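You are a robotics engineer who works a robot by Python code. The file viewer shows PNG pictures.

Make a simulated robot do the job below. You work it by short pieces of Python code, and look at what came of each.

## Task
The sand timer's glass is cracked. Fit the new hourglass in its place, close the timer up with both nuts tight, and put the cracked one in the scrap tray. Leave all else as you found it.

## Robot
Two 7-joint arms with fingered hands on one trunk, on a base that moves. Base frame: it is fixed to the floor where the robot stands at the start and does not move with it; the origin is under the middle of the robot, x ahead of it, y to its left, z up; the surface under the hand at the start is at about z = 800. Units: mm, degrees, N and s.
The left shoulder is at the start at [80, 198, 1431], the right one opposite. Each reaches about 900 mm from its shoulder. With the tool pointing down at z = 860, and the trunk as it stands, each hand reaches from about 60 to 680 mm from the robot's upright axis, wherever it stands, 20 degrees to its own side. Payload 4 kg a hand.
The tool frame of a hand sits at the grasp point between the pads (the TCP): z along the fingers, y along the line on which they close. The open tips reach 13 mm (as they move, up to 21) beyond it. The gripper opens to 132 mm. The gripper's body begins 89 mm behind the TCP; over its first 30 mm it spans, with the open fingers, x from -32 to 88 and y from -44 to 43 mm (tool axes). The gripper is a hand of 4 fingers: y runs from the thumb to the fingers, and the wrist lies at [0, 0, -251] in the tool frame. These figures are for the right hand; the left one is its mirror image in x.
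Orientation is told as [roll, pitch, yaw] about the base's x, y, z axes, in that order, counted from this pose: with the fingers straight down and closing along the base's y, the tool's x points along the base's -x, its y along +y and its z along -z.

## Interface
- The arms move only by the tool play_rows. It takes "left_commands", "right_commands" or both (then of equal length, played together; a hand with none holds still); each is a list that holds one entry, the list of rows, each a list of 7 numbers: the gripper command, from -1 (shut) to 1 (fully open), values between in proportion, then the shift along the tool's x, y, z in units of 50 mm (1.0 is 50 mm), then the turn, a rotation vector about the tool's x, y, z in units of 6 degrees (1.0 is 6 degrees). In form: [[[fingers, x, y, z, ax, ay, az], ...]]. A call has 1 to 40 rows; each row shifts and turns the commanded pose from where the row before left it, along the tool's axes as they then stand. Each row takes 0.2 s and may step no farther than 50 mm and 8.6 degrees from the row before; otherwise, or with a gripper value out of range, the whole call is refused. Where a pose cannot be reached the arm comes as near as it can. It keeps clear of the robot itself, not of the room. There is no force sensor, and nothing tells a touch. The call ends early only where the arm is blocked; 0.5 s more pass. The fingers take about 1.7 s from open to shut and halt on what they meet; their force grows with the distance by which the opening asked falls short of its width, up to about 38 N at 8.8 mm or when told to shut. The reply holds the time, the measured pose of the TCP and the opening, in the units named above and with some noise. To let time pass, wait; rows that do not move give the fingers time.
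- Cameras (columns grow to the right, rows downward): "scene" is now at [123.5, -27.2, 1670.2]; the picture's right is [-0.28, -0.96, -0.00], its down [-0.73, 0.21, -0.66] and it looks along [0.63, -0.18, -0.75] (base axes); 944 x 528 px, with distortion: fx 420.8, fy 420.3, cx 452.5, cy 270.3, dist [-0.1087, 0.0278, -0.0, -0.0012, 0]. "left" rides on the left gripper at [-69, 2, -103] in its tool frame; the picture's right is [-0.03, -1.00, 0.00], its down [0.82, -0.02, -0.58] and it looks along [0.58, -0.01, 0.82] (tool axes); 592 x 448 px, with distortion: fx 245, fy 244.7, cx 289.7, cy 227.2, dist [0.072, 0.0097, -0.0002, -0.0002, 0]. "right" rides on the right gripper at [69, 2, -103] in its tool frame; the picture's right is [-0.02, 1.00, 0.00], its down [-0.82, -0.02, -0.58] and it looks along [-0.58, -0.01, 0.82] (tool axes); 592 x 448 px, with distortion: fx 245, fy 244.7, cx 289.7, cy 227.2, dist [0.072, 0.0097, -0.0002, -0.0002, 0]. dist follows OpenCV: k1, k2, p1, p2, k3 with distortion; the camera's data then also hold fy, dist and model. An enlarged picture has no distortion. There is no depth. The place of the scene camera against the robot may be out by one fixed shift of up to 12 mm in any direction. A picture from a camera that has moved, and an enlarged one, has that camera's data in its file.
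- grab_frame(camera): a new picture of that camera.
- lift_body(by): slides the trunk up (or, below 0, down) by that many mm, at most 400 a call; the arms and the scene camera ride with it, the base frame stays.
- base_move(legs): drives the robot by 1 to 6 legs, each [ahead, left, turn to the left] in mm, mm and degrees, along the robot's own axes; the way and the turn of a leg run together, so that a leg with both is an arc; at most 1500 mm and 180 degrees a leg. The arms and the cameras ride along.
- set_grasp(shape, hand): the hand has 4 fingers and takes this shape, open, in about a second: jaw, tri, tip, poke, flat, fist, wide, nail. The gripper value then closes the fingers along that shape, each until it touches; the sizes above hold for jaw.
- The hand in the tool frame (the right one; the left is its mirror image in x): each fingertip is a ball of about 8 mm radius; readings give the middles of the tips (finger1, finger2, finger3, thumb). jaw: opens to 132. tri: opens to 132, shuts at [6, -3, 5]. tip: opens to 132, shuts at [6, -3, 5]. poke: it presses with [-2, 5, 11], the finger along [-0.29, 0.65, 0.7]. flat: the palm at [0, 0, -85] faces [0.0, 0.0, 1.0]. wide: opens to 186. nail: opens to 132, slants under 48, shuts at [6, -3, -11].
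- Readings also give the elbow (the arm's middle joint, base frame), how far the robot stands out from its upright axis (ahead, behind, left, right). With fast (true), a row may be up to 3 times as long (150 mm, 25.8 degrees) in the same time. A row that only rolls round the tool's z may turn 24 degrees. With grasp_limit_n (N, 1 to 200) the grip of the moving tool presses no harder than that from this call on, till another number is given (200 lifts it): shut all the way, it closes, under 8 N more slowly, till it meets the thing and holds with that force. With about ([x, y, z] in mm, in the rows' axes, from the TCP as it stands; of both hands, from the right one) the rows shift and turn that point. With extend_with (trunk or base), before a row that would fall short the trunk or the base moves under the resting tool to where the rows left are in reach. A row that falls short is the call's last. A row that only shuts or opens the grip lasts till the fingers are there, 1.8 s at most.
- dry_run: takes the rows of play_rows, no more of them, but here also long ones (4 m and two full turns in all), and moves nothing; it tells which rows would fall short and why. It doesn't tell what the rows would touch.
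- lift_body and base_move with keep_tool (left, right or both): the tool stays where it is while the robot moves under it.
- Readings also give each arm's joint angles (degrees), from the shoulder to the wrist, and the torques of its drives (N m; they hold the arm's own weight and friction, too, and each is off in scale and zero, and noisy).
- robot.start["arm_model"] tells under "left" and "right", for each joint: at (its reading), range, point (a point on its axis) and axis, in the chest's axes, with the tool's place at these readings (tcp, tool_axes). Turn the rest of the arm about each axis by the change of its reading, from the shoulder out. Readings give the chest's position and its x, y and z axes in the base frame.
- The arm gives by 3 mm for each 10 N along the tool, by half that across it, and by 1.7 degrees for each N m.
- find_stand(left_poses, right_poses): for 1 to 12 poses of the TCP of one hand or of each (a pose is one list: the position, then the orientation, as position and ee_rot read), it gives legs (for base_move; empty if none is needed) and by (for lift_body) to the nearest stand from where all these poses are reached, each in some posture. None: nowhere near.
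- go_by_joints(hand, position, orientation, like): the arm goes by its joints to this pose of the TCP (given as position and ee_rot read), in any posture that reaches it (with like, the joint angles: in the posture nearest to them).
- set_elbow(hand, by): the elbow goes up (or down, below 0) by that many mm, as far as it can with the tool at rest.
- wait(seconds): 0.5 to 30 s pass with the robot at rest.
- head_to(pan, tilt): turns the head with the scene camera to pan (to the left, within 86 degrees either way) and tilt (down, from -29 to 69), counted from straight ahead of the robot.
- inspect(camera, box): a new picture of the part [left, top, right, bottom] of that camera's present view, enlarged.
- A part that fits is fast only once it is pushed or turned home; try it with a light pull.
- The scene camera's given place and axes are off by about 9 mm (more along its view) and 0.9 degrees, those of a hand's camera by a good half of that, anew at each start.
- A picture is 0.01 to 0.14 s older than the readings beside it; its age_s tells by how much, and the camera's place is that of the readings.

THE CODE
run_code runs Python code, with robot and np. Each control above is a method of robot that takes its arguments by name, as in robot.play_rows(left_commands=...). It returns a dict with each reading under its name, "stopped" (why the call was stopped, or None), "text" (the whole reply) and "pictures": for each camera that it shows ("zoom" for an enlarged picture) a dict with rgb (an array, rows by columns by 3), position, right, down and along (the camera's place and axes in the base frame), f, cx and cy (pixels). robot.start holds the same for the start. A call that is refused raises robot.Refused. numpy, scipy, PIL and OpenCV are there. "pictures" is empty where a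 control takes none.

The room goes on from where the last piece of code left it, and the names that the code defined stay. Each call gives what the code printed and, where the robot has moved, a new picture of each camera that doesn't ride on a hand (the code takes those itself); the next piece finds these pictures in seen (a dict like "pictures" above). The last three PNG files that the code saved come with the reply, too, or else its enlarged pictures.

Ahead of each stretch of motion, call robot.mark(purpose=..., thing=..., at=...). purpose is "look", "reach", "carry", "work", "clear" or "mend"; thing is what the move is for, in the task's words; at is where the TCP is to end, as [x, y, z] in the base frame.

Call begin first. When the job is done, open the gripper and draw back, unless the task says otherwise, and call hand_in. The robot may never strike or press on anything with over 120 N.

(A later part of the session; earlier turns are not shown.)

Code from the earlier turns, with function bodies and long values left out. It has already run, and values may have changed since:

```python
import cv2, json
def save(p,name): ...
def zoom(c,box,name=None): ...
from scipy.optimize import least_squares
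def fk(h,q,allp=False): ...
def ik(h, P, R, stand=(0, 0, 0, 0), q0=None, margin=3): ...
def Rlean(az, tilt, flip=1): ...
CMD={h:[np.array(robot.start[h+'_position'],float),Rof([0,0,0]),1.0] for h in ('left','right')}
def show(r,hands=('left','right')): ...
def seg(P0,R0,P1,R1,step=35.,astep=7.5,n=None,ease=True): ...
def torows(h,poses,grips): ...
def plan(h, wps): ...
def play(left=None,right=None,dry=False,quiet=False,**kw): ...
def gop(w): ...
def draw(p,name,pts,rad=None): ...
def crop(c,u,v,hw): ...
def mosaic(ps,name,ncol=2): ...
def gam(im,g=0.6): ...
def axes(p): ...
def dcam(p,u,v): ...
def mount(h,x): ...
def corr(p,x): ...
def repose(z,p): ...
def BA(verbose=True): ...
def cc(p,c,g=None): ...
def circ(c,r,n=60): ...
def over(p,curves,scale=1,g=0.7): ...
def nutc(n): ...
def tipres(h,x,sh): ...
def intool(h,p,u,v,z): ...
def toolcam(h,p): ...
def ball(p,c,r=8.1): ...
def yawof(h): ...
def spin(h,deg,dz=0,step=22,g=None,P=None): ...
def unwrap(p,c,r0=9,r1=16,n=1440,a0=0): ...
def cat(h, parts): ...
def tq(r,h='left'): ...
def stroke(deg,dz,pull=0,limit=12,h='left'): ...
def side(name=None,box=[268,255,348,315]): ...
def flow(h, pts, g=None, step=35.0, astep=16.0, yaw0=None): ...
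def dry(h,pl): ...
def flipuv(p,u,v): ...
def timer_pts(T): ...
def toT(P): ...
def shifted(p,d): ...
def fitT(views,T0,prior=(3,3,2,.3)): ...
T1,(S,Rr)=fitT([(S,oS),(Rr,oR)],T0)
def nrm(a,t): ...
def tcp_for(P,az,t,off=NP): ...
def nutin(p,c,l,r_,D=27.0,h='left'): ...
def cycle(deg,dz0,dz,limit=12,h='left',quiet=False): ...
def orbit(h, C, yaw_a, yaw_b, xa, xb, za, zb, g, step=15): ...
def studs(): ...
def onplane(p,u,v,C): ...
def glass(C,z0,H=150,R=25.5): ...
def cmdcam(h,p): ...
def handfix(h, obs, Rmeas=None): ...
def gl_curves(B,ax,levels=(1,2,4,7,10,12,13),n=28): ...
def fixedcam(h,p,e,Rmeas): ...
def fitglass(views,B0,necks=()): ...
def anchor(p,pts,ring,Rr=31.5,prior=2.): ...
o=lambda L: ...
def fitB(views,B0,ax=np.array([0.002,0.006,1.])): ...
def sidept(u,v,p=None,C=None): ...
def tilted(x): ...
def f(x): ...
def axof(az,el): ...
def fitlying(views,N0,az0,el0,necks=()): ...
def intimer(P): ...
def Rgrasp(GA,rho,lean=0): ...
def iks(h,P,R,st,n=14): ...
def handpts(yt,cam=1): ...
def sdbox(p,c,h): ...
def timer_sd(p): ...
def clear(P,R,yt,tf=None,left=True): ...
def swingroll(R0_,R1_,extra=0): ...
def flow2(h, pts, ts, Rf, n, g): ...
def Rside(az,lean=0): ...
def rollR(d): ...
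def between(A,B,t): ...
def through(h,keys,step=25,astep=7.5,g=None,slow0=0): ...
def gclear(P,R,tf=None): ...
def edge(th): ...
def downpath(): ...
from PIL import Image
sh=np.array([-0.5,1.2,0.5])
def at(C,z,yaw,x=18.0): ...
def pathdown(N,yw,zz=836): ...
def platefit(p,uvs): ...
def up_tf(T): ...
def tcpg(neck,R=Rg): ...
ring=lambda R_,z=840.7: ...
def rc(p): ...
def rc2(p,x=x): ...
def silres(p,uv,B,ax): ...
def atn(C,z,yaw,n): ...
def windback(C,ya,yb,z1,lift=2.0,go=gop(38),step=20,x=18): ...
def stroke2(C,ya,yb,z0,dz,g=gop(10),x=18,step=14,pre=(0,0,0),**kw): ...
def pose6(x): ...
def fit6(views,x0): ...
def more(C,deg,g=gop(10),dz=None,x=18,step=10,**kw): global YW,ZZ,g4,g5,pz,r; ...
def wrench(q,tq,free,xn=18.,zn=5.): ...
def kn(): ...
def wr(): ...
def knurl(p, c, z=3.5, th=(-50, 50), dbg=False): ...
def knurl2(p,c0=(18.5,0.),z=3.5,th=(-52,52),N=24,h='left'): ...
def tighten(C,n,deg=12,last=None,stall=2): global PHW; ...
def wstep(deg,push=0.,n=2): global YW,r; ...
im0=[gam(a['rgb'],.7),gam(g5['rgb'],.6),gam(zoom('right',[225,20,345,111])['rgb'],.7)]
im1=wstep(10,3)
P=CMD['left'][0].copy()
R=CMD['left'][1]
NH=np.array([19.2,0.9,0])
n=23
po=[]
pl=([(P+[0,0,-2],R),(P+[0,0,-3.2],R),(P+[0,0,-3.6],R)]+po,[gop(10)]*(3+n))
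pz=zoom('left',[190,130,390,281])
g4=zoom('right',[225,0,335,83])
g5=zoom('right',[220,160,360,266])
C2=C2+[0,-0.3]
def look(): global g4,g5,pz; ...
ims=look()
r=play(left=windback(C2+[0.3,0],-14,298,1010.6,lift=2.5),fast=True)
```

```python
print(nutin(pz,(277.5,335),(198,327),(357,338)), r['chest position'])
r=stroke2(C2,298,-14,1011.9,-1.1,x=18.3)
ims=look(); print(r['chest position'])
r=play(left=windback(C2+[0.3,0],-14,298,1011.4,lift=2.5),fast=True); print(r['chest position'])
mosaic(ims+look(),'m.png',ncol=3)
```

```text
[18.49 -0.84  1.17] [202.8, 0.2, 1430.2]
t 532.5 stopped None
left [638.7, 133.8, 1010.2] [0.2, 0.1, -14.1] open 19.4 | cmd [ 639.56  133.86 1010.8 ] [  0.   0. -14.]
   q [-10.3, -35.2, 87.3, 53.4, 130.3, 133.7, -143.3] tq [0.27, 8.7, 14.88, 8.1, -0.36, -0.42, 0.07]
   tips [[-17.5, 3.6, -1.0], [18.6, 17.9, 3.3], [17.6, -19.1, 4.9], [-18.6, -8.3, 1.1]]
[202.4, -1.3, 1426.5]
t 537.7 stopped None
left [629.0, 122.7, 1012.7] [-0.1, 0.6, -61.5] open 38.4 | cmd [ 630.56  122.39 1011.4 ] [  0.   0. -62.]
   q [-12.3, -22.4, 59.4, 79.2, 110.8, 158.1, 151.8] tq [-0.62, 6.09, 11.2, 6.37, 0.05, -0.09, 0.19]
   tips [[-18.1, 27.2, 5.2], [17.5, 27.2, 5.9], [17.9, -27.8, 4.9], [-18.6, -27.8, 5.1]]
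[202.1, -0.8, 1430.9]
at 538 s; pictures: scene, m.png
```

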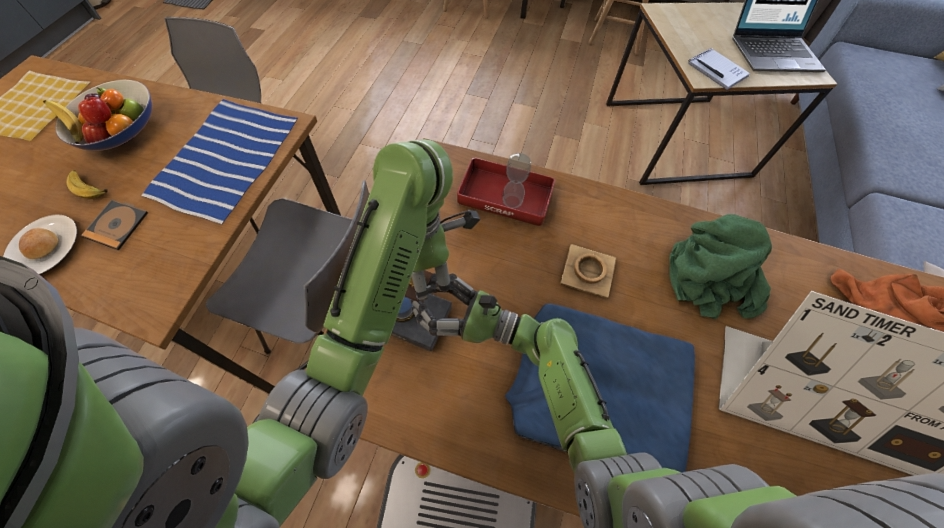

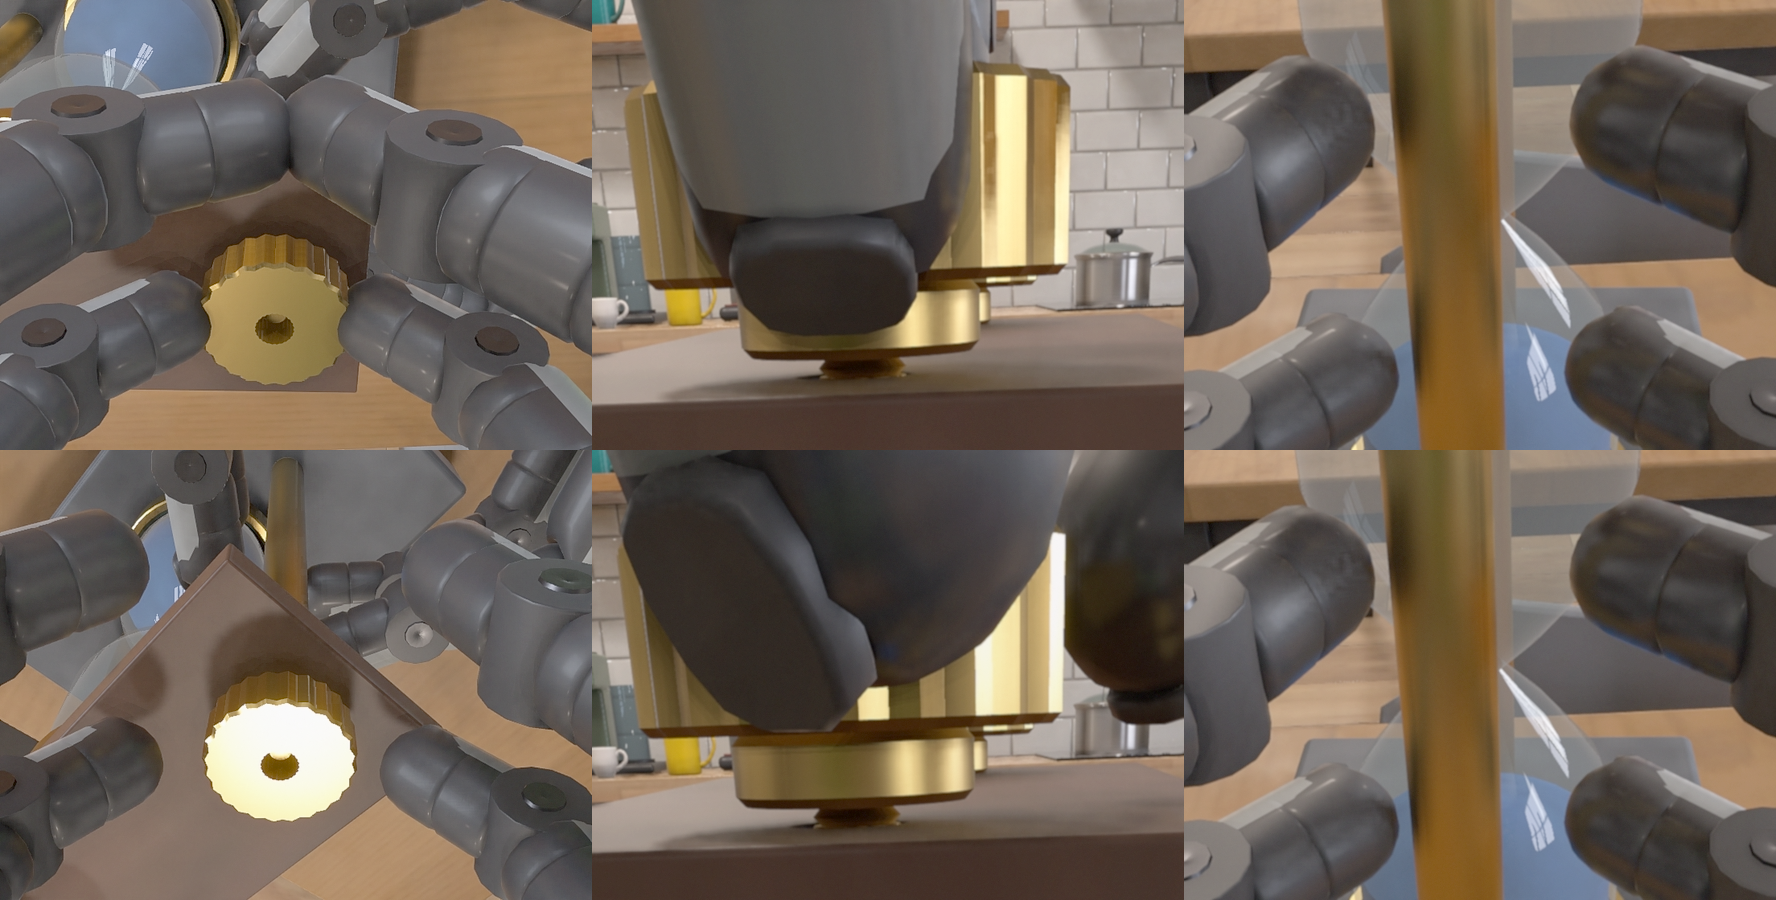

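```python
n_=nutin(pz,(280,315),(204,307),(356,319)); print(n_)
C2=C2+[-0.6,-0.3]
r=stroke2(C2,298,-14,1009.2,-0.9,x=18.3)
ims=look(); print(r['chest position'], wrench(r['left_joint angles'],r['left_joint torques'],np.array([0,6.3,12.4,6.6,0,0,0.14])))
mosaic(ims,'m.png',ncol=3)
```

```text
[19.07 -1.17  7.53]
t 548.0 stopped None
left [635.0, 133.8, 1009.3] [0.0, 0.3, -14.2] open 20.1 | cmd [ 638.96  133.56 1008.3 ] [  0.   0. -14.]
   q [-10.2, -34.5, 85.3, 55.4, 129.2, 135.4, -144.7] tq [0.65, 8.93, 14.84, 8.36, -0.44, -0.62, 0.05]
   tips [[-18.5, 2.7, -1.2], [18.1, 17.2, 5.0], [18.0, -19.1, 3.9], [-17.8, -9.5, 1.2]]
[202.2, -0.7, 1428.3] (array([2.4, 1.5, 4.5]), np.float64(-0.052))
at 549 s; pictures: scene, m.png
```

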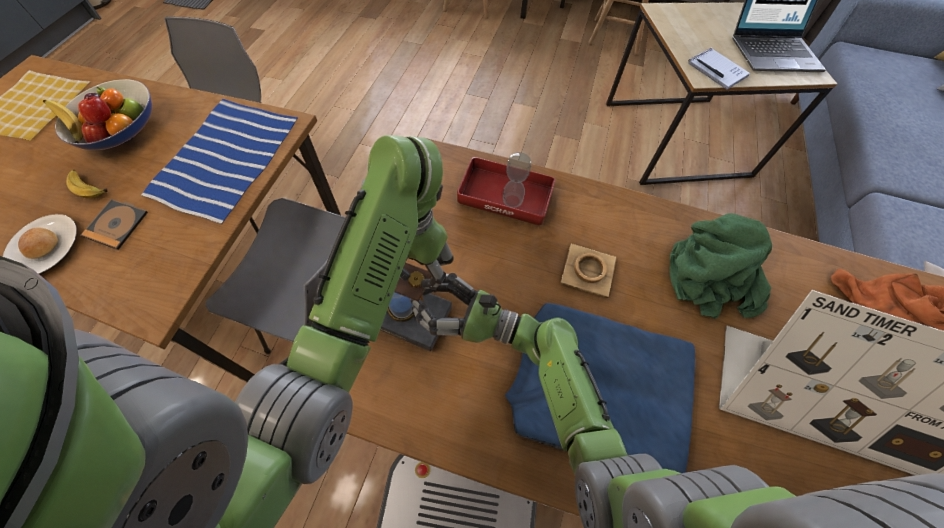

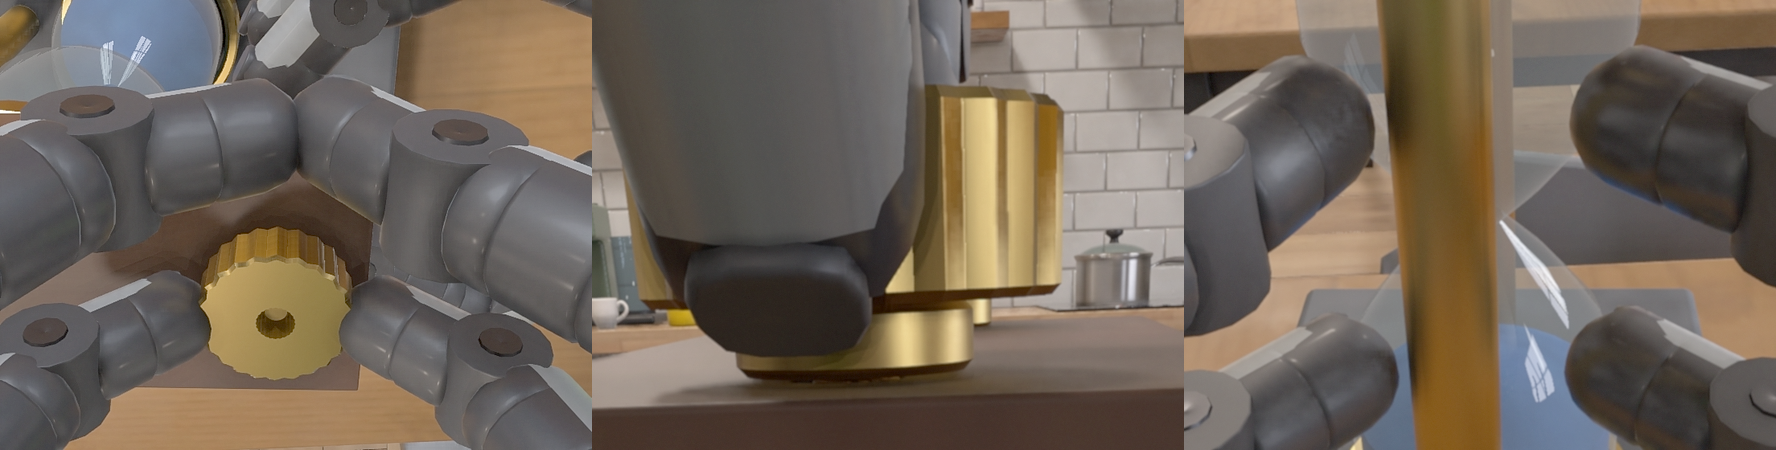

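```python
r=play(left=windback(C2+[0.2,0],-14,270,1008.0,lift=3.0),fast=True); print(r['chest position'])
mosaic(look(),'m.png',ncol=3)
```

```text
t 555.1 stopped None
left [620.3, 119.8, 1010.0] [0.0, 0.4, -90.4] open 37.9 | cmd [ 621.41  119.99 1008.  ] [  0.   0. -90.]
   q [-13.2, -27.5, 65.0, 76.7, 116.4, 151.7, 129.6] tq [-0.01, 6.33, 11.65, 6.34, -0.04, 0.09, 0.18]
   tips [[-17.4, 27.4, 4.6], [17.7, 27.2, 4.8], [17.8, -27.3, 5.1], [-18.9, -27.2, 4.9]]
[202.8, -0.3, 1430.8]
at 555 s; pictures: scene, m.png
```

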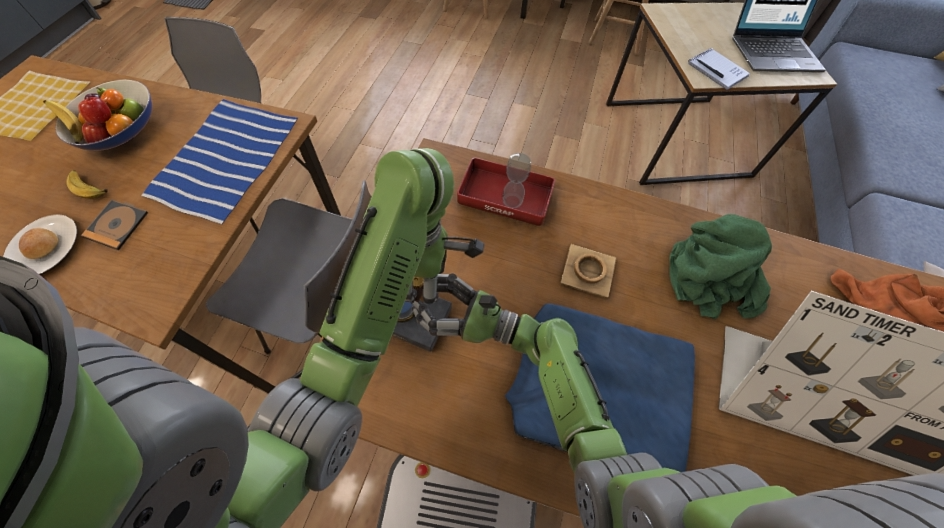

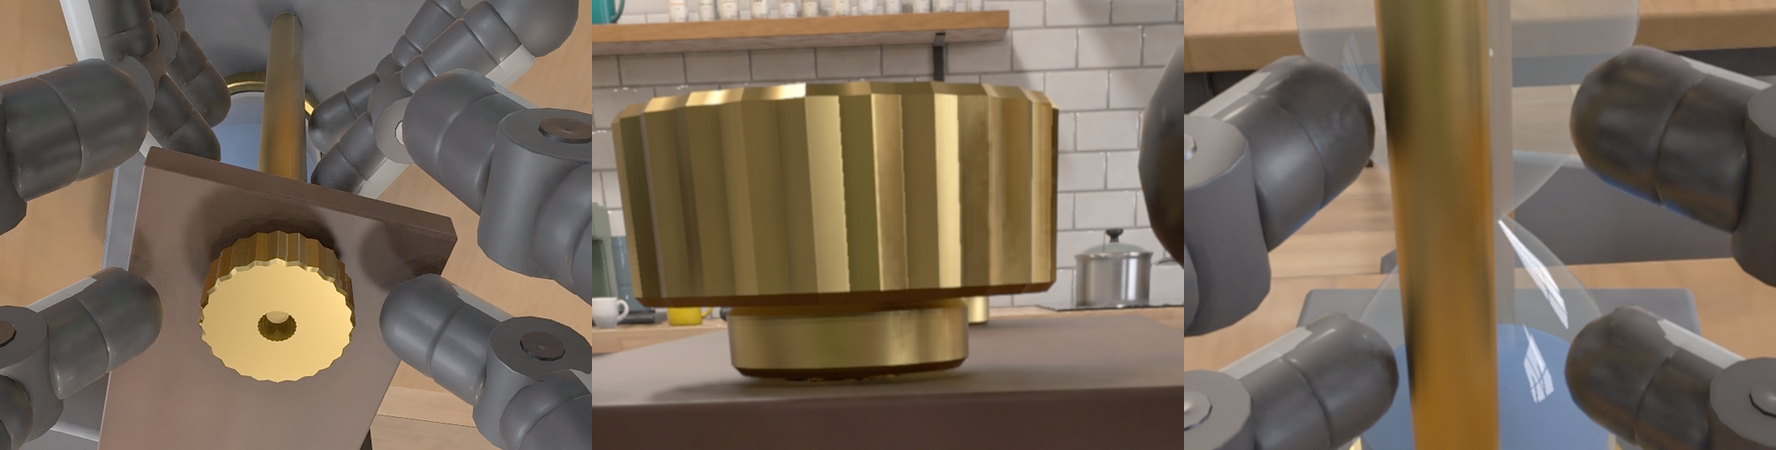

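```python
print(nutin(pz,(277.5,326),(199,318),(355,330)))
C2=C2+[-0.3,0.3]
r=stroke2(C2,270,185,1006.6,-0.25,g=-1,x=18.0,step=12,grasp_limit_n=200); YW=185; ZZ=1006.35
def wr(): return wrench(r['left_joint angles'],r['left_joint torques'],np.array([0,5.2,11.7,6.6,0.0,0.0,0.14]))
pz=zoom('left',[215,175,355,281]); g4=zoom('right',[225,0,335,83]); g5=zoom('right',[220,160,360,266])
print(wr(),knurl2(pz))
mosaic([gam(pz['rgb'],.7),gam(g4['rgb'],.7),gam(g5['rgb'],.6)],'m.png',ncol=3)
```

```text
[18.63 -0.79  3.82]
t 562.5 stopped None
left [601.2, 136.5, 1007.9] [-0.1, -0.1, -175.3] open 8.2 | cmd [ 602.97  136.72 1006.35] [   0.    0. -175.]
   q [-10.7, -41.9, 82.4, 67.7, 126.9, 138.8, 52.4] tq [0.18, 5.7, 12.29, 7.13, -1.0, -0.47, 0.22]
   tips [[-18.3, 4.3, 4.0], [17.6, 17.8, 4.0], [18.2, -18.0, 4.1], [-19.0, -3.7, 3.1]]
(array([-0.4,  3.1,  2.3]), np.float64(0.019)) (np.float64(2.5923400246120907), np.float64(0.21835623578220298), array([18.85,  0.16]))
at 563 s; pictures: scene, m.png
```

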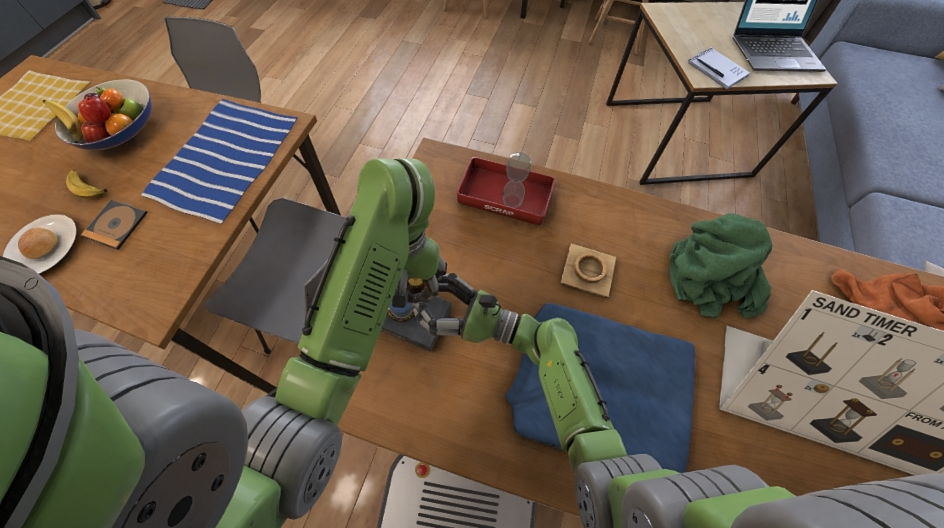

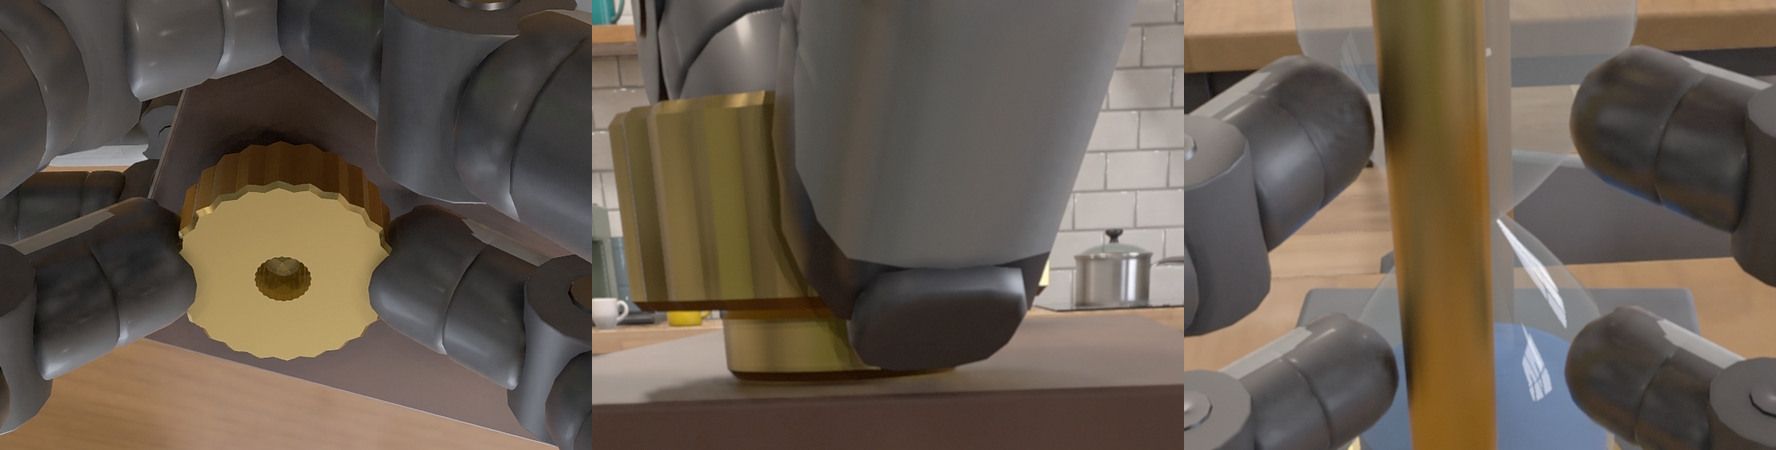

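```python
ph0,_,cs=knurl2(pz); LOG=[]
def feel(degs,tmax=0.33):
    global C2,ph0,cs
    for deg in degs:
        F,_=wr(); C2=C2-0.07*np.clip(F[:2],-6,6)*[0.5,1]
        ims=more(C2,deg,g=-1,dz=-deg/360,x=18.3,step=7 if deg<15 else 10)
        ph,am,c_=knurl2(pz); slip=(ph-ph0+2)%15-2; ph0=ph; F,tz=wr(); ty=r['left_fingertips'][1][1]-r['left_fingertips'][2][1]
        print('   slip %.1f amp %.2f centre %s F %s torque %.2f tips %.1f'%(slip,am,c_,F,tz,ty)); LOG.append((YW,slip,tz))
        if r['stopped'] or tz<-tmax or slip>3 or abs(c_[0]-cs[0])>0.7 or am<0.16 or am>0.28 or ty<33.5 or np.linalg.norm(F[:2])>8: break
    return ims
ims=feel([20,14,14,14,14,14,14],tmax=0.28)
mosaic(ims,'m.png',ncol=3)
```

```text
yaw 165 pos [601.2, 142.3, 1007.3] [0.1, -0.3, 164.4] tq [0.76, 4.94, 12.04, 6.8, -1.09, -0.17, 0.2] tips [[17.6, 17.8, 4.0], [18.2, -18.0, 4.1]] | R tq [-0.23, 7.08, 6.75, 6.28, 0.88, -0.12, -0.1] [622.3, 131.8, 928.4] 21.6
   slip -0.0 amp 0.23 centre [19.05  0.1 ] F [-3.2  4.4  3.3] torque -0.00 tips 35.8
yaw 151 pos [602.8, 146.1, 1007.8] [0.1, -0.4, 150.9] tq [0.83, 5.41, 12.4, 7.23, -0.81, -0.44, 0.19] tips [[17.6, 17.8, 4.0], [18.2, -18.0, 4.1]] | R tq [0.1, 7.91, 6.68, 5.72, 1.0, -0.27, -0.1] [621.8, 131.6, 928.7] 21.6
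   slip -0.0 amp 0.22 centre [19.1   0.14] F [-0.4  3.2  2.2] torque 0.00 tips 35.8
yaw 137 pos [605.0, 148.4, 1007.8] [0.1, -0.4, 136.9] tq [0.6, 5.79, 12.47, 7.05, -0.94, -0.6, 0.23] tips [[17.6, 17.8, 4.0], [18.2, -18.0, 4.1]] | R tq [-0.48, 7.29, 6.73, 5.67, 0.85, -0.16, -0.03] [622.6, 132.7, 929.9] 21.6
   slip 0.1 amp 0.23 centre [19.17  0.17] F [0.5 3.2 1.4] torque 0.04 tips 35.8
yaw 123 pos [608.8, 152.8, 1007.7] [0.1, -0.5, 122.7] tq [0.76, 5.03, 12.24, 6.95, -1.2, -0.64, 0.13] tips [[17.6, 17.8, 4.0], [18.2, -18.0, 4.1]] | R tq [-0.18, 7.78, 6.44, 5.8, 0.92, -0.23, -0.04] [622.7, 132.7, 929.6] 21.6
   slip 0.2 amp 0.22 centre [19.29  0.04] F [-0.9  4.6  1.8] torque -0.05 tips 35.8
yaw 109 pos [613.2, 152.4, 1008.4] [0.0, -0.4, 109.0] tq [0.36, 6.35, 13.22, 7.29, -0.79, -0.68, 0.15] tips [[17.6, 17.8, 4.0], [18.2, -18.0, 4.1]] | R tq [0.01, 8.11, 6.53, 5.58, 0.91, -0.23, -0.03] [622.1, 132.8, 929.8] 21.6
   slip -0.0 amp 0.22 centre [19.21  0.16] F [1.5 2.7 1.8] torque -0.04 tips 35.8
yaw 95 pos [616.9, 154.5, 1008.3] [0.6, -0.5, 95.1] tq [0.11, 6.97, 14.36, 8.59, -0.53, -0.92, 0.15] tips [[17.6, 17.8, 4.0], [18.1, -16.9, 3.6]] | R tq [-0.08, 6.88, 6.87, 6.11, 0.96, -0.16, -0.13] [621.6, 132.4, 928.7] 21.6
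   slip -0.2 amp 0.23 centre [19.1   0.23] F [4.1 1.6 3. ] torque -0.07 tips 34.7
yaw 81 pos [621.0, 154.1, 1006.2] [0.1, -0.2, 80.9] tq [0.34, 7.06, 14.03, 8.0, -0.23, -0.73, 0.15] tips [[17.6, 17.8, 4.0], [18.1, -16.9, 3.6]] | R tq [-0.54, 8.12, 7.15, 6.3, 1.0, -0.2, -0.08] [621.4, 132.1, 928.7] 21.6
   slip 0.5 amp 0.23 centre [19.1   0.24] F [4.  0.6 2. ] torque -0.06 tips 34.7
at 577 s; pictures: scene, m.png
```

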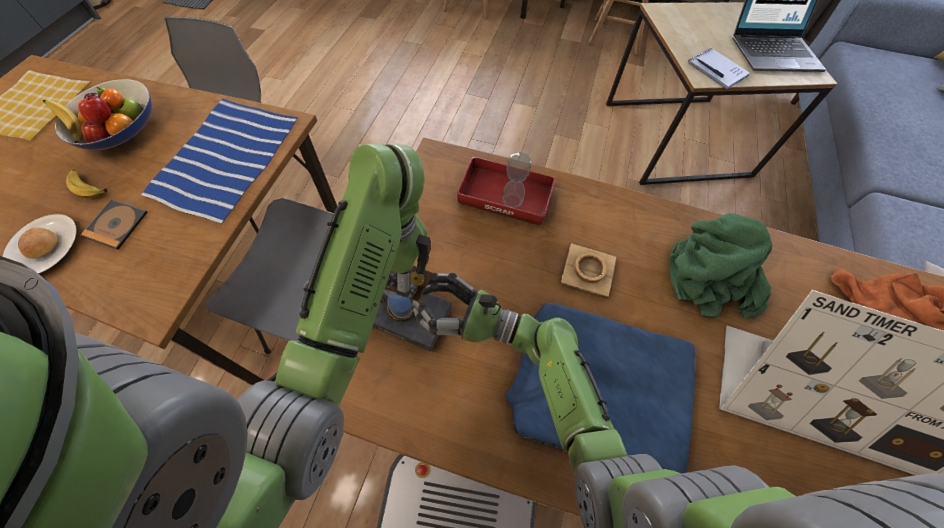

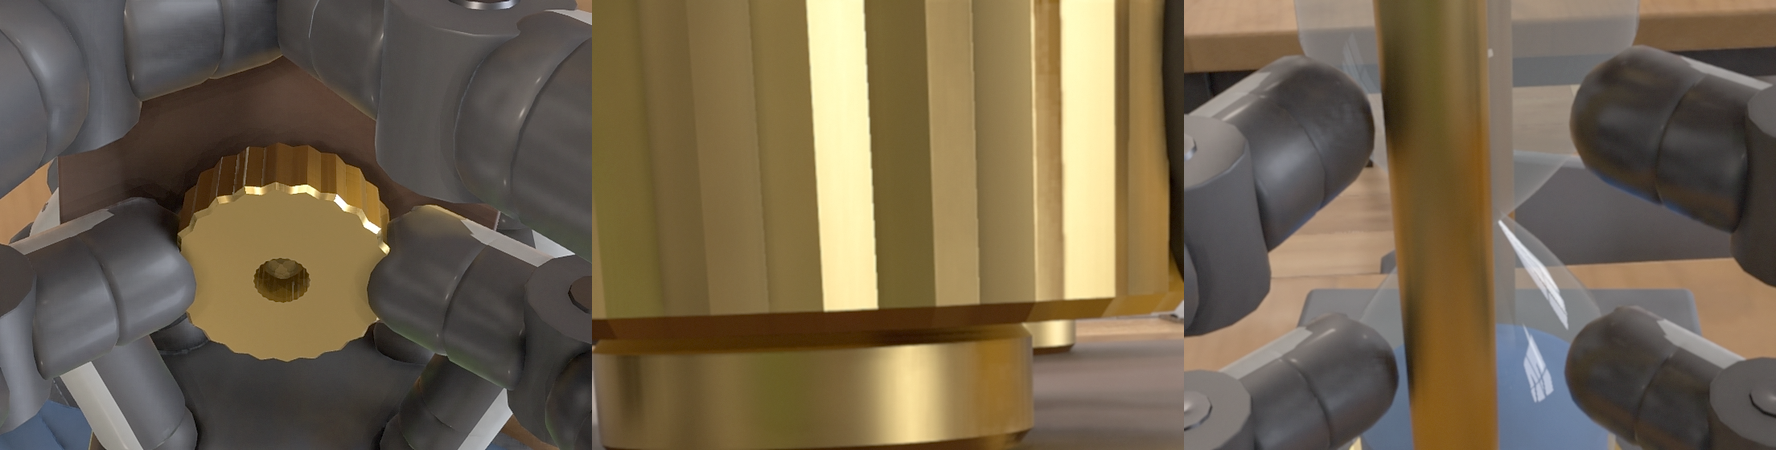

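```python
ims=feel([14,14,14,14,12,12,12],tmax=0.28)
ims[1]=gam(zoom('right',[225,0,335,83])['rgb'],.7)
mosaic(ims,'m.png',ncol=3)
```

```text
yaw 67 pos [626.1, 154.3, 1007.9] [0.4, 0.1, 66.8] tq [0.78, 7.93, 14.76, 8.83, -0.27, -0.98, 0.14] tips [[17.6, 17.8, 4.0], [18.1, -16.9, 3.6]] | R tq [-0.18, 7.11, 7.11, 6.07, 0.89, -0.2, -0.03] [621.5, 132.4, 928.5] 21.6
   slip 0.3 amp 0.22 centre [19.    0.21] F [5.3 0.9 3.3] torque -0.08 tips 34.7
yaw 53 pos [629.0, 151.3, 1007.7] [0.3, 0.1, 52.9] tq [-0.03, 9.07, 14.97, 8.3, -0.42, -0.75, 0.13] tips [[17.6, 17.8, 4.0], [18.1, -16.9, 3.6]] | R tq [-0.2, 7.7, 6.61, 5.53, 0.88, -0.19, -0.04] [621.4, 132.6, 928.6] 21.6
   slip 0.3 amp 0.23 centre [19.01  0.23] F [4.4 0.9 4.3] torque -0.06 tips 34.7
yaw 39 pos [631.7, 148.3, 1008.0] [0.3, -0.1, 38.9] tq [0.25, 8.58, 14.35, 8.09, -0.43, -0.64, 0.0] tips [[18.1, 17.5, 4.0], [18.5, -18.8, 3.9]] | R tq [-0.28, 6.85, 7.04, 5.86, 0.79, -0.12, 0.02] [621.5, 132.5, 928.4] 21.6
   slip 0.6 amp 0.22 centre [18.96  0.18] F [2.7 1.4 4.4] torque -0.15 tips 36.3
yaw 25 pos [635.0, 145.0, 1007.4] [0.2, 0.0, 25.1] tq [0.16, 7.95, 14.95, 8.28, -0.37, -0.54, -0.09] tips [[18.3, 17.8, 4.9], [18.5, -18.8, 3.9]] | R tq [0.1, 7.71, 6.72, 5.88, 0.87, -0.21, 0.0] [621.3, 132.3, 928.6] 21.6
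   slip 0.9 amp 0.23 centre [18.8   0.07] F [1.7 1.5 5.8] torque -0.22 tips 36.6
yaw 13 pos [635.6, 140.9, 1007.5] [0.5, 0.3, 13.3] tq [0.28, 8.53, 14.39, 8.11, 0.33, -0.46, -0.1] tips [[18.3, 17.8, 4.9], [18.1, -17.1, 3.8]] | R tq [-0.43, 6.9, 7.02, 5.89, 0.78, -0.09, 0.01] [621.4, 132.6, 928.4] 21.6
   slip 1.1 amp 0.24 centre [18.87  0.29] F [ 3.5 -0.9  3.5] torque -0.26 tips 34.9
yaw 1 pos [635.0, 138.8, 1008.7] [0.0, 0.1, 1.2] tq [-0.16, 8.72, 14.53, 8.15, 0.61, -0.15, -0.21] tips [[18.3, 17.8, 4.9], [18.3, -17.9, 3.3]] | R tq [-0.05, 7.09, 7.0, 6.19, 0.86, -0.19, -0.03] [621.5, 132.9, 928.5] 21.6
   slip 0.6 amp 0.22 centre [18.78  0.29] F [ 2.1 -1.7  4.7] torque -0.38 tips 35.7
at 590 s; pictures: scene, m.png
```

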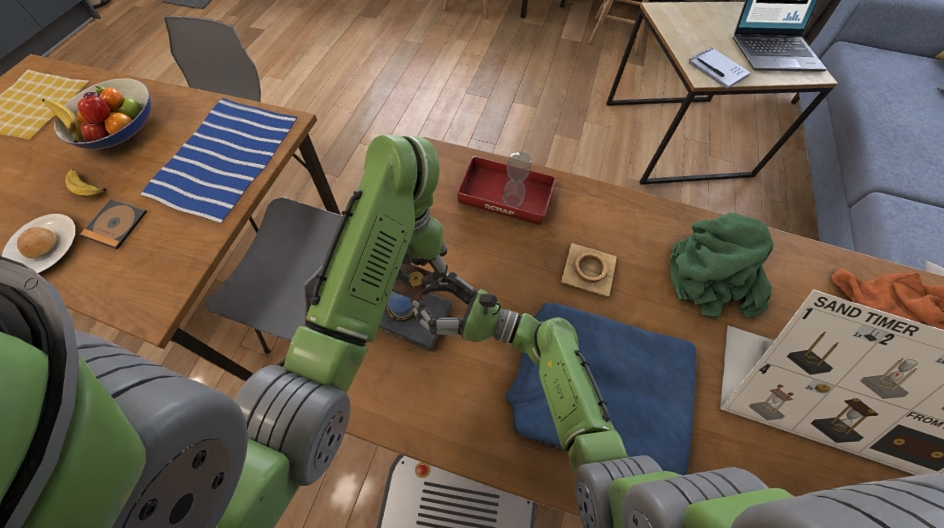

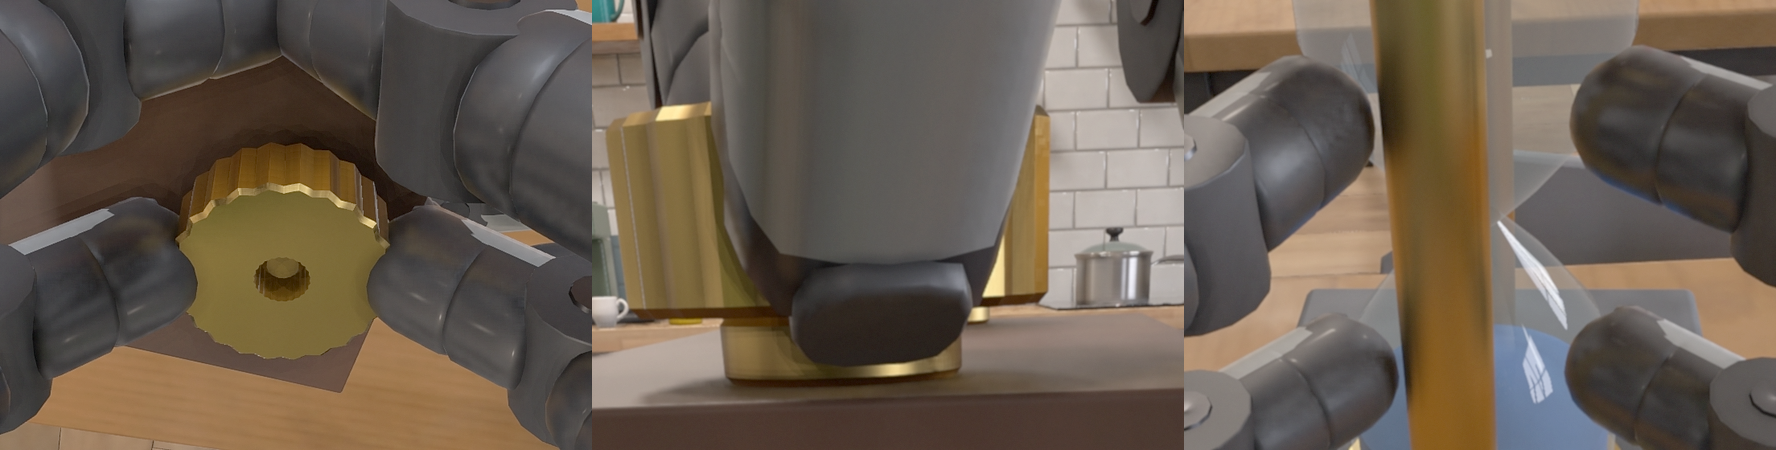

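```python
ims=feel([7,7,7,7],tmax=0.6)
ims[1]=gam(zoom('right',[225,0,335,83])['rgb'],.7)
mosaic(ims,'m.png',ncol=3); print(r['left_joint angles'])
```

```text
yaw -6 pos [635.4, 136.4, 1007.2] [0.0, 0.0, -5.6] tq [-0.24, 8.08, 14.95, 8.46, 0.96, -0.6, -0.04] tips [[18.3, 17.8, 4.9], [17.8, -17.1, 4.1]] | R tq [-0.22, 8.31, 7.78, 6.23, 0.97, -0.12, -0.05] [620.7, 133.0, 927.7] 21.6
   slip 0.5 amp 0.21 centre [18.71  0.21] F [ 6.9 -3.8  1.5] torque -0.23 tips 34.9
yaw -13 pos [634.9, 132.3, 1008.3] [0.5, 0.2, -12.7] tq [-0.21, 8.5, 14.45, 8.34, 0.27, -0.42, -0.17] tips [[18.3, 17.8, 4.9], [17.7, -17.2, 3.7]] | R tq [-0.05, 7.14, 6.83, 6.18, 0.84, -0.18, -0.05] [620.5, 133.2, 929.1] 21.6
   slip 0.3 amp 0.21 centre [18.76  0.13] F [ 2.9 -1.   4.4] torque -0.31 tips 35.0
yaw -20 pos [634.9, 130.3, 1007.4] [0.4, -0.1, -19.5] tq [-1.03, 7.92, 13.98, 7.71, 0.71, -0.11, -0.25] tips [[18.3, 17.8, 4.9], [17.7, -17.2, 3.7]] | R tq [-0.02, 7.8, 6.58, 5.54, 0.87, -0.18, -0.04] [620.3, 133.3, 929.2] 21.6
   slip 0.4 amp 0.22 centre [18.88  0.2 ] F [ 2.1 -2.7  3.1] torque -0.42 tips 35.0
yaw -27 pos [633.0, 129.8, 1008.3] [0.3, 0.0, -26.5] tq [-0.07, 7.24, 12.75, 6.7, 0.14, 0.03, -0.3] tips [[18.3, 17.8, 4.9], [17.7, -17.2, 3.7]] | R tq [-0.35, 7.63, 6.84, 5.83, 0.9, -0.19, -0.04] [620.5, 133.0, 929.0] 21.6
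   slip 0.7 amp 0.22 centre [18.99  0.16] F [-1.1  0.4  3. ] torque -0.44 tips 35.0
[-11.1, -36.4, 87.6, 54.3, 130.4, 133.3, -154.7]
at 598 s; pictures: scene, m.png
```

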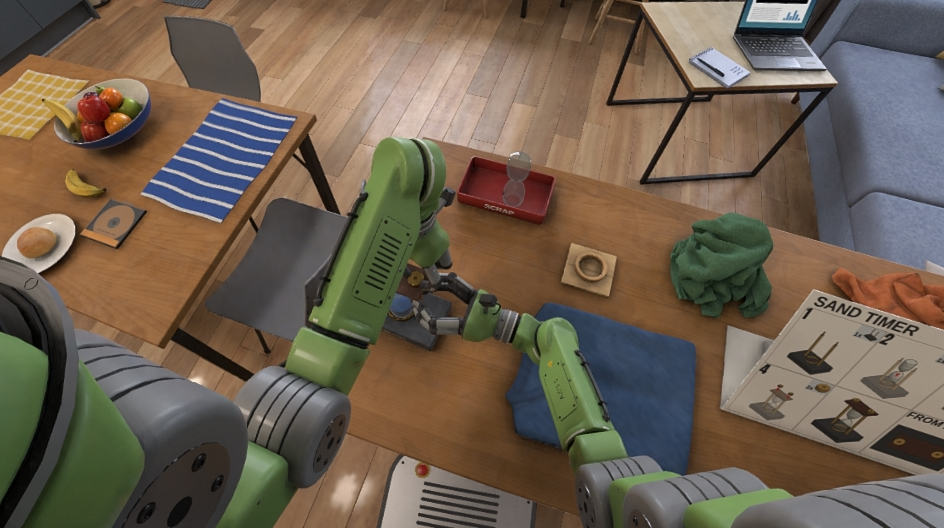

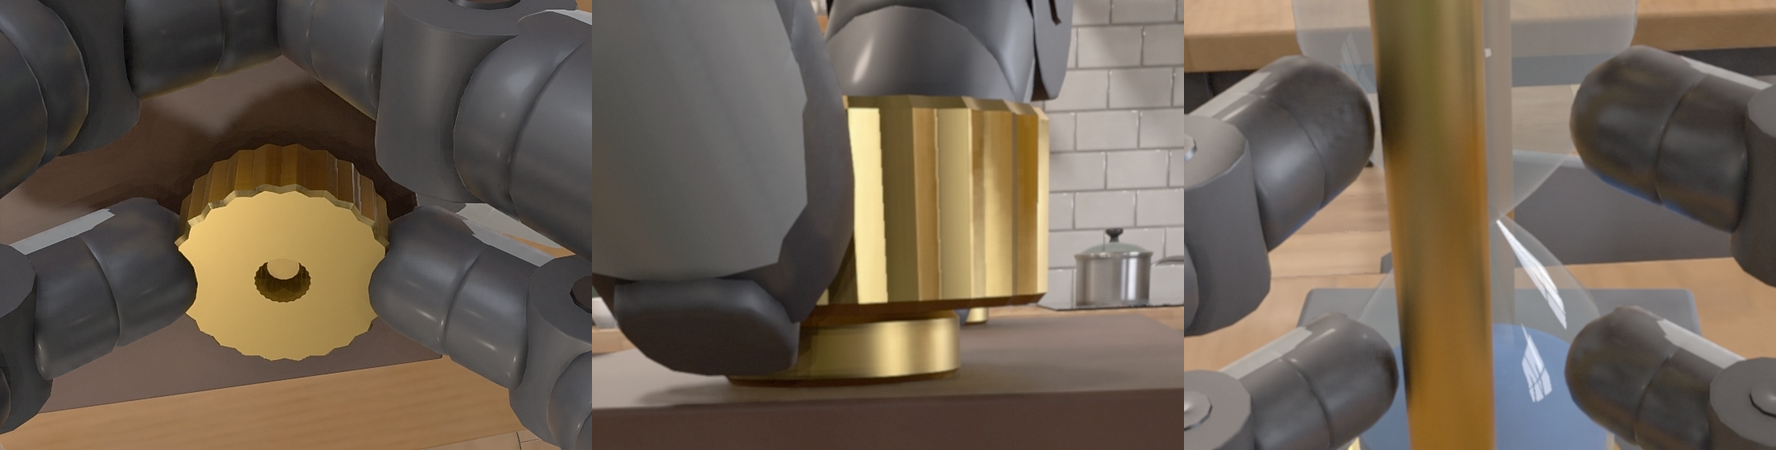

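```python
h2=zoom('left',[257,215,307,269]); pa1=zoom('left',[240,178,290,232])
def up(im,c,hw=80,s=4):
    x0,y0=int(c[0]-hw),int(c[1]-hw); return cv2.resize(im[y0:y0+2*hw,x0:x0+2*hw],None,fx=s,fy=s,interpolation=cv2.INTER_CUBIC),(x0,y0)
u1,o1=up(im1[0],(385,282)); u0,o0=up(im0[0],(399,283)); u2,o2=up(gam(h2['rgb'],.7),(296,222))
print(o0,o1,o2); mosaic([u0,u2],'m.png'); Image.fromarray(gam(h2['rgb'],.7)).save('l.png')
```

```text
(319, 203) (305, 202) (216, 142)
at 601 s; pictures: m.png, l.png
```

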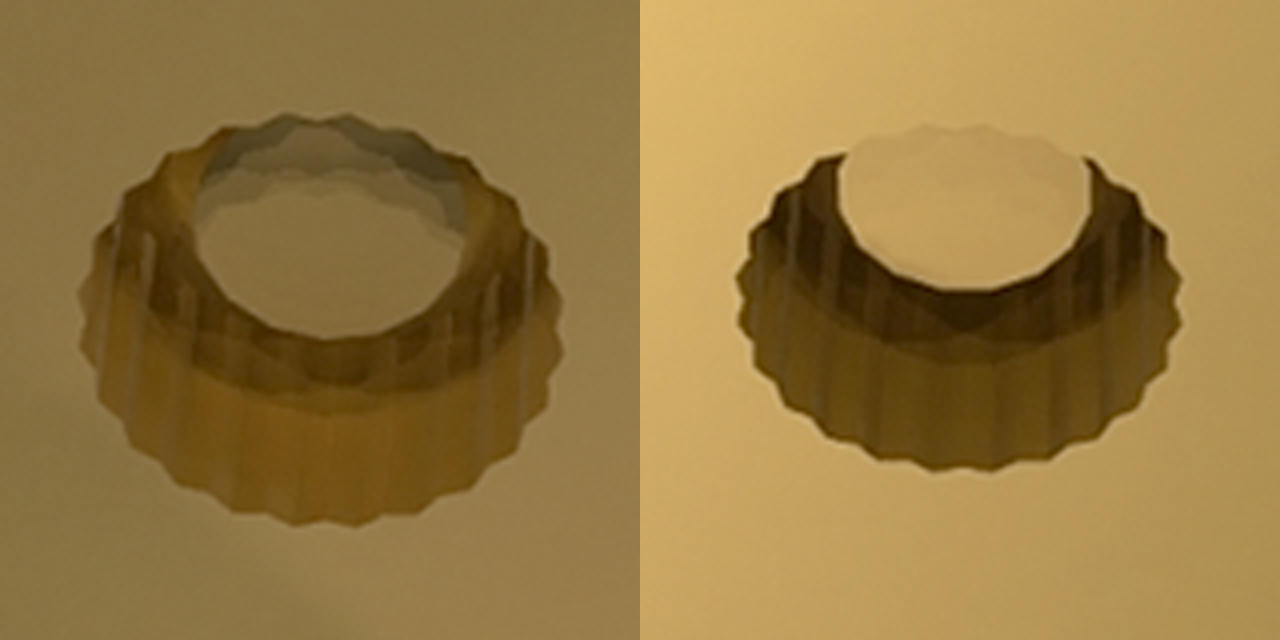

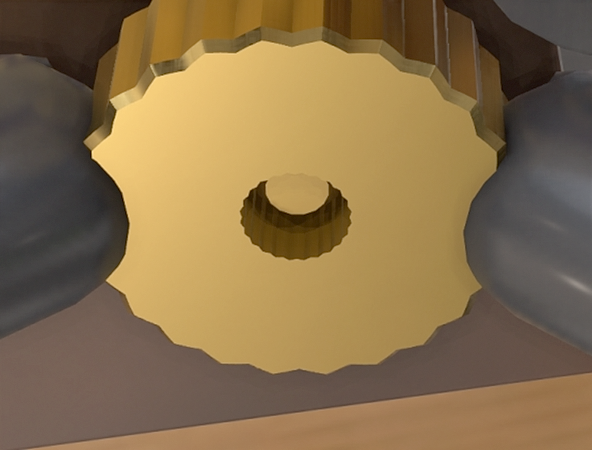

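```python
def depth(p,o,top,bot,tipbot,tl,tr,z):
    f=lambda u:(o[0]+(u[0]+.5)/4-.5,o[1]+(u[1]+.5)/4-.5)
    c=(intool('left',p,*f(top),z)+intool('left',p,*f(bot),z))/2; D=np.linalg.norm(intool('left',p,*f(top),z)-intool('left',p,*f(bot),z))
    rad=np.linalg.norm(intool('left',p,*f(tl),z+2.2)-intool('left',p,*f(tr),z+2.2))/2
    out=[]
    for rr_ in (rad,1.95):
        d=least_squares(lambda d:[intool('left',p,*f(tipbot),z+d[0])[0]-(c[0]+rr_)],[2.]).x[0]; out.append(round(d,2))
    print('centre',c,'hole',round(D,2),'tip radius',round(rad,2),'depth',out)
depth(pa1,o0,(321,112),(321,527),(328,340),(192,232),(468,232),4)
depth(h2,o2,(320,123),(320,473),(324,291),(198,188),(452,188),4)
```

```text
centre [2.03 2.52 4.  ] hole 6.99 tip radius 2.01 depth [np.float64(2.76), np.float64(2.67)]
centre [19.69  0.16  4.  ] hole 6.97 tip radius 2.0 depth [np.float64(2.76), np.float64(2.7)]
at 601 s; pictures: none, as the robot has not moved
```

```python
P0,R0,_=CMD['left']; Pr0,Rr0,_=CMD['right']
po,gr=flow('left',[(P0[0],P0[1],P0[2]+18,-27),(P0[0]+4,P0[1]+10,P0[2]+46,-24),(680,250,1064,-8),(715,350,1060,10)],yaw0=-27,step=32,astep=7)
gr=[gop(40) if p[0][2]<1040 else gop(80) for p in po]
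pl=([(P0,R0)]+po,[gop(40)]+gr)
zt=Rr0[:,2]
pR=through('right',[(Pr0-25*zt,Rr0),(Pr0-60*zt+[3,0,3],Rside(80,-1.7)),(np.array([650,5,945.]),Rside(88,-1.7))],step=22)
plR=([(Pr0,Rr0)]+pR[0],[gop(40)]+[gop(40)]*2+[gop(80)]*(len(pR[0])-2))
for h,p in (('left',pl),('right',plR)):
    rows=np.array(torows(h,*p)); print(len(rows),np.linalg.norm(rows[:,1:4],axis=1).max()*50,np.linalg.norm(rows[:,4:],axis=1).max()*6)
rr=play(left=(list(pl[0]),list(pl[1])),right=(list(plR[0]),list(plR[1])),dry=True)
if 'every row is in reach' in rr['text']:
    robot.mark(purpose='clear',thing='sand timer',at=[715.,350.,1060.])
    r=play(left=pl,right=plR)
    pf=robot.grab_frame(camera='right')['pictures']['right']; save(pf,'r.png')
    ps=zoom('scene',[335,240,475,360]); Image.fromarray(gam(ps['rgb'],.7)).save('s.png'); psc=shifted(cc(ps,'scene'),sh+[-1.37,-0.46,1.2])
```

```text
11 35.48719511741124 5.471085506922639
9 21.749715253677294 1.9973799863967923
11 rows: every row is in reach
left fingertips at the last pose, as now bent (base frame): [[730.0, 358.0, 1059.0], [692.0, 365.0, 1060.0], [698.0, 330.0, 1059.0], [732.0, 350.0, 1060.0]]
right fingertips at the last pose, as now bent (base frame): [[667.0, 8.0, 964.0], [667.0, 9.0, 928.0], [629.0, 10.0, 928.0], [629.0, 9.0, 964.0]]
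t 606.5 stopped None
left [711.7, 352.4, 1062.5] [0.1, 0.1, 9.8] open 78.8 | cmd [ 715.  350. 1060.] [ 0.  0. 10.]
   q [19.7, -5.6, 81.6, 32.3, 126.9, 138.6, -152.8] tq [-0.2, 11.12, 13.06, 6.75, 0.0, 0.0, 0.14]
   tips [[-18.0, 48.3, 4.8], [17.7, 48.3, 4.4], [17.4, -47.8, 4.5], [-18.6, -47.8, 5.0]]
right [647.5, 5.1, 946.0] [-179.4, 88.5, 88.5] open 79.6 | cmd [650.   5. 945.] [180.   88.3  88. ]
   q [7.8, 15.2, -8.4, 58.0, 128.9, -118.2, 14.6] tq [-0.24, 10.04, 7.21, 5.34, 1.0, 0.28, -0.09]
   tips [[18.3, 47.0, 4.9], [-18.0, 49.1, 5.1], [-17.8, -48.2, 4.9], [18.3, -47.7, 4.7]]
at 606 s; pictures: scene, r.png, s.png
```

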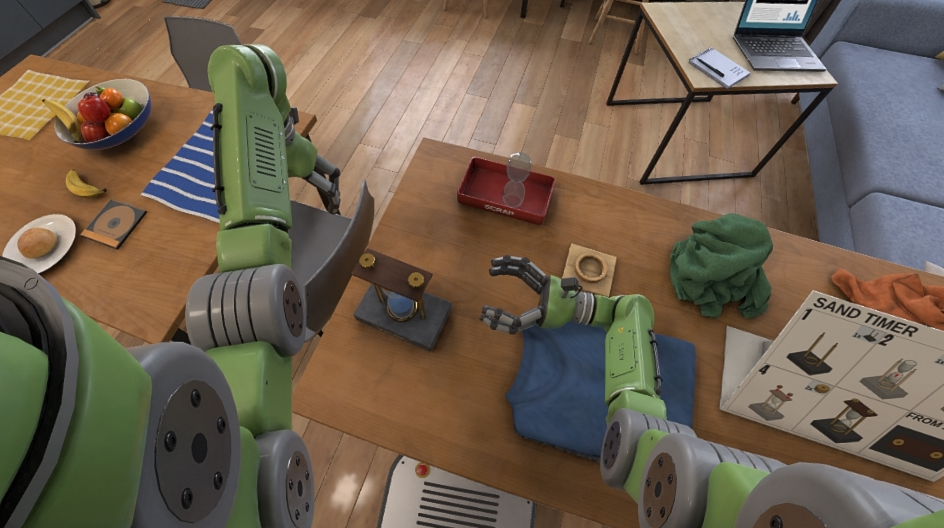

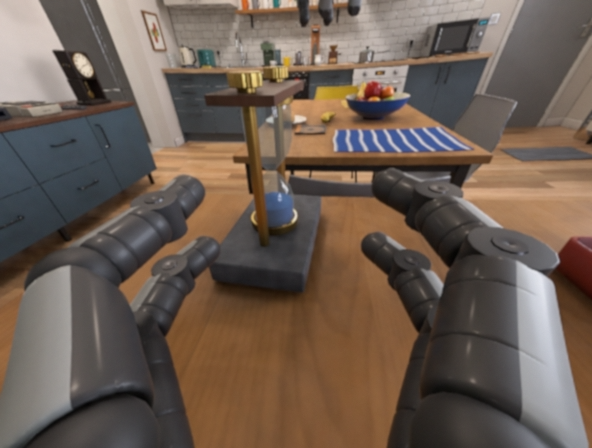

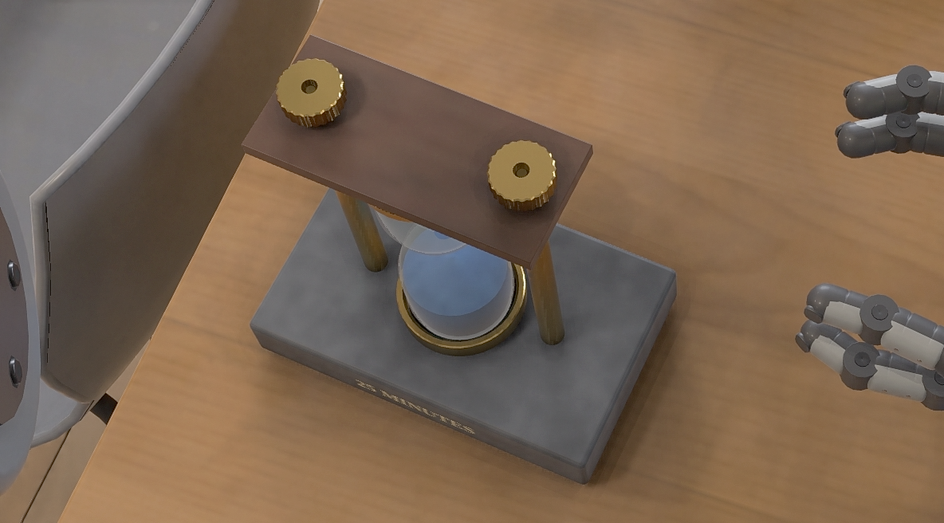

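```python
a=zoom('right',[200,55,310,138]); b=zoom('right',[215,90,335,245]); c=zoom('scene',[450,140,565,230]); d=zoom('left',[200,60,592,356])
mosaic([gam(a['rgb'],.75),gam(b['rgb'],.8)],'m.png'); save(c,'t.png')
X6=fit6([(psc,{'pFR':(592,146),'pNR':(531,261),'pNL':(242,145),'pFL':(309,35),'n2':(521.5,170),'bFR':(676,272),'bNL':(250,324),'bNR':(588,467),'f1':(375,262),'f2':(553,335),'n1':(309,86)},1.0)],[628,183,-12,0.01,0.01,0])
print('first fit of the timer',T1)
Image.fromarray(robot.start['pictures']['scene']['rgb']).save('start.png')
```

```text
pose [627.37 183.32 -13.61  -0.11  -0.24   0.49] shifts [-0.   -0.   -0.45] rms 0.9732217287079776
first fit of the timer [642.91 178.48  -6.27   0.06]
at 606 s; pictures: m.png, t.png, start.png
```

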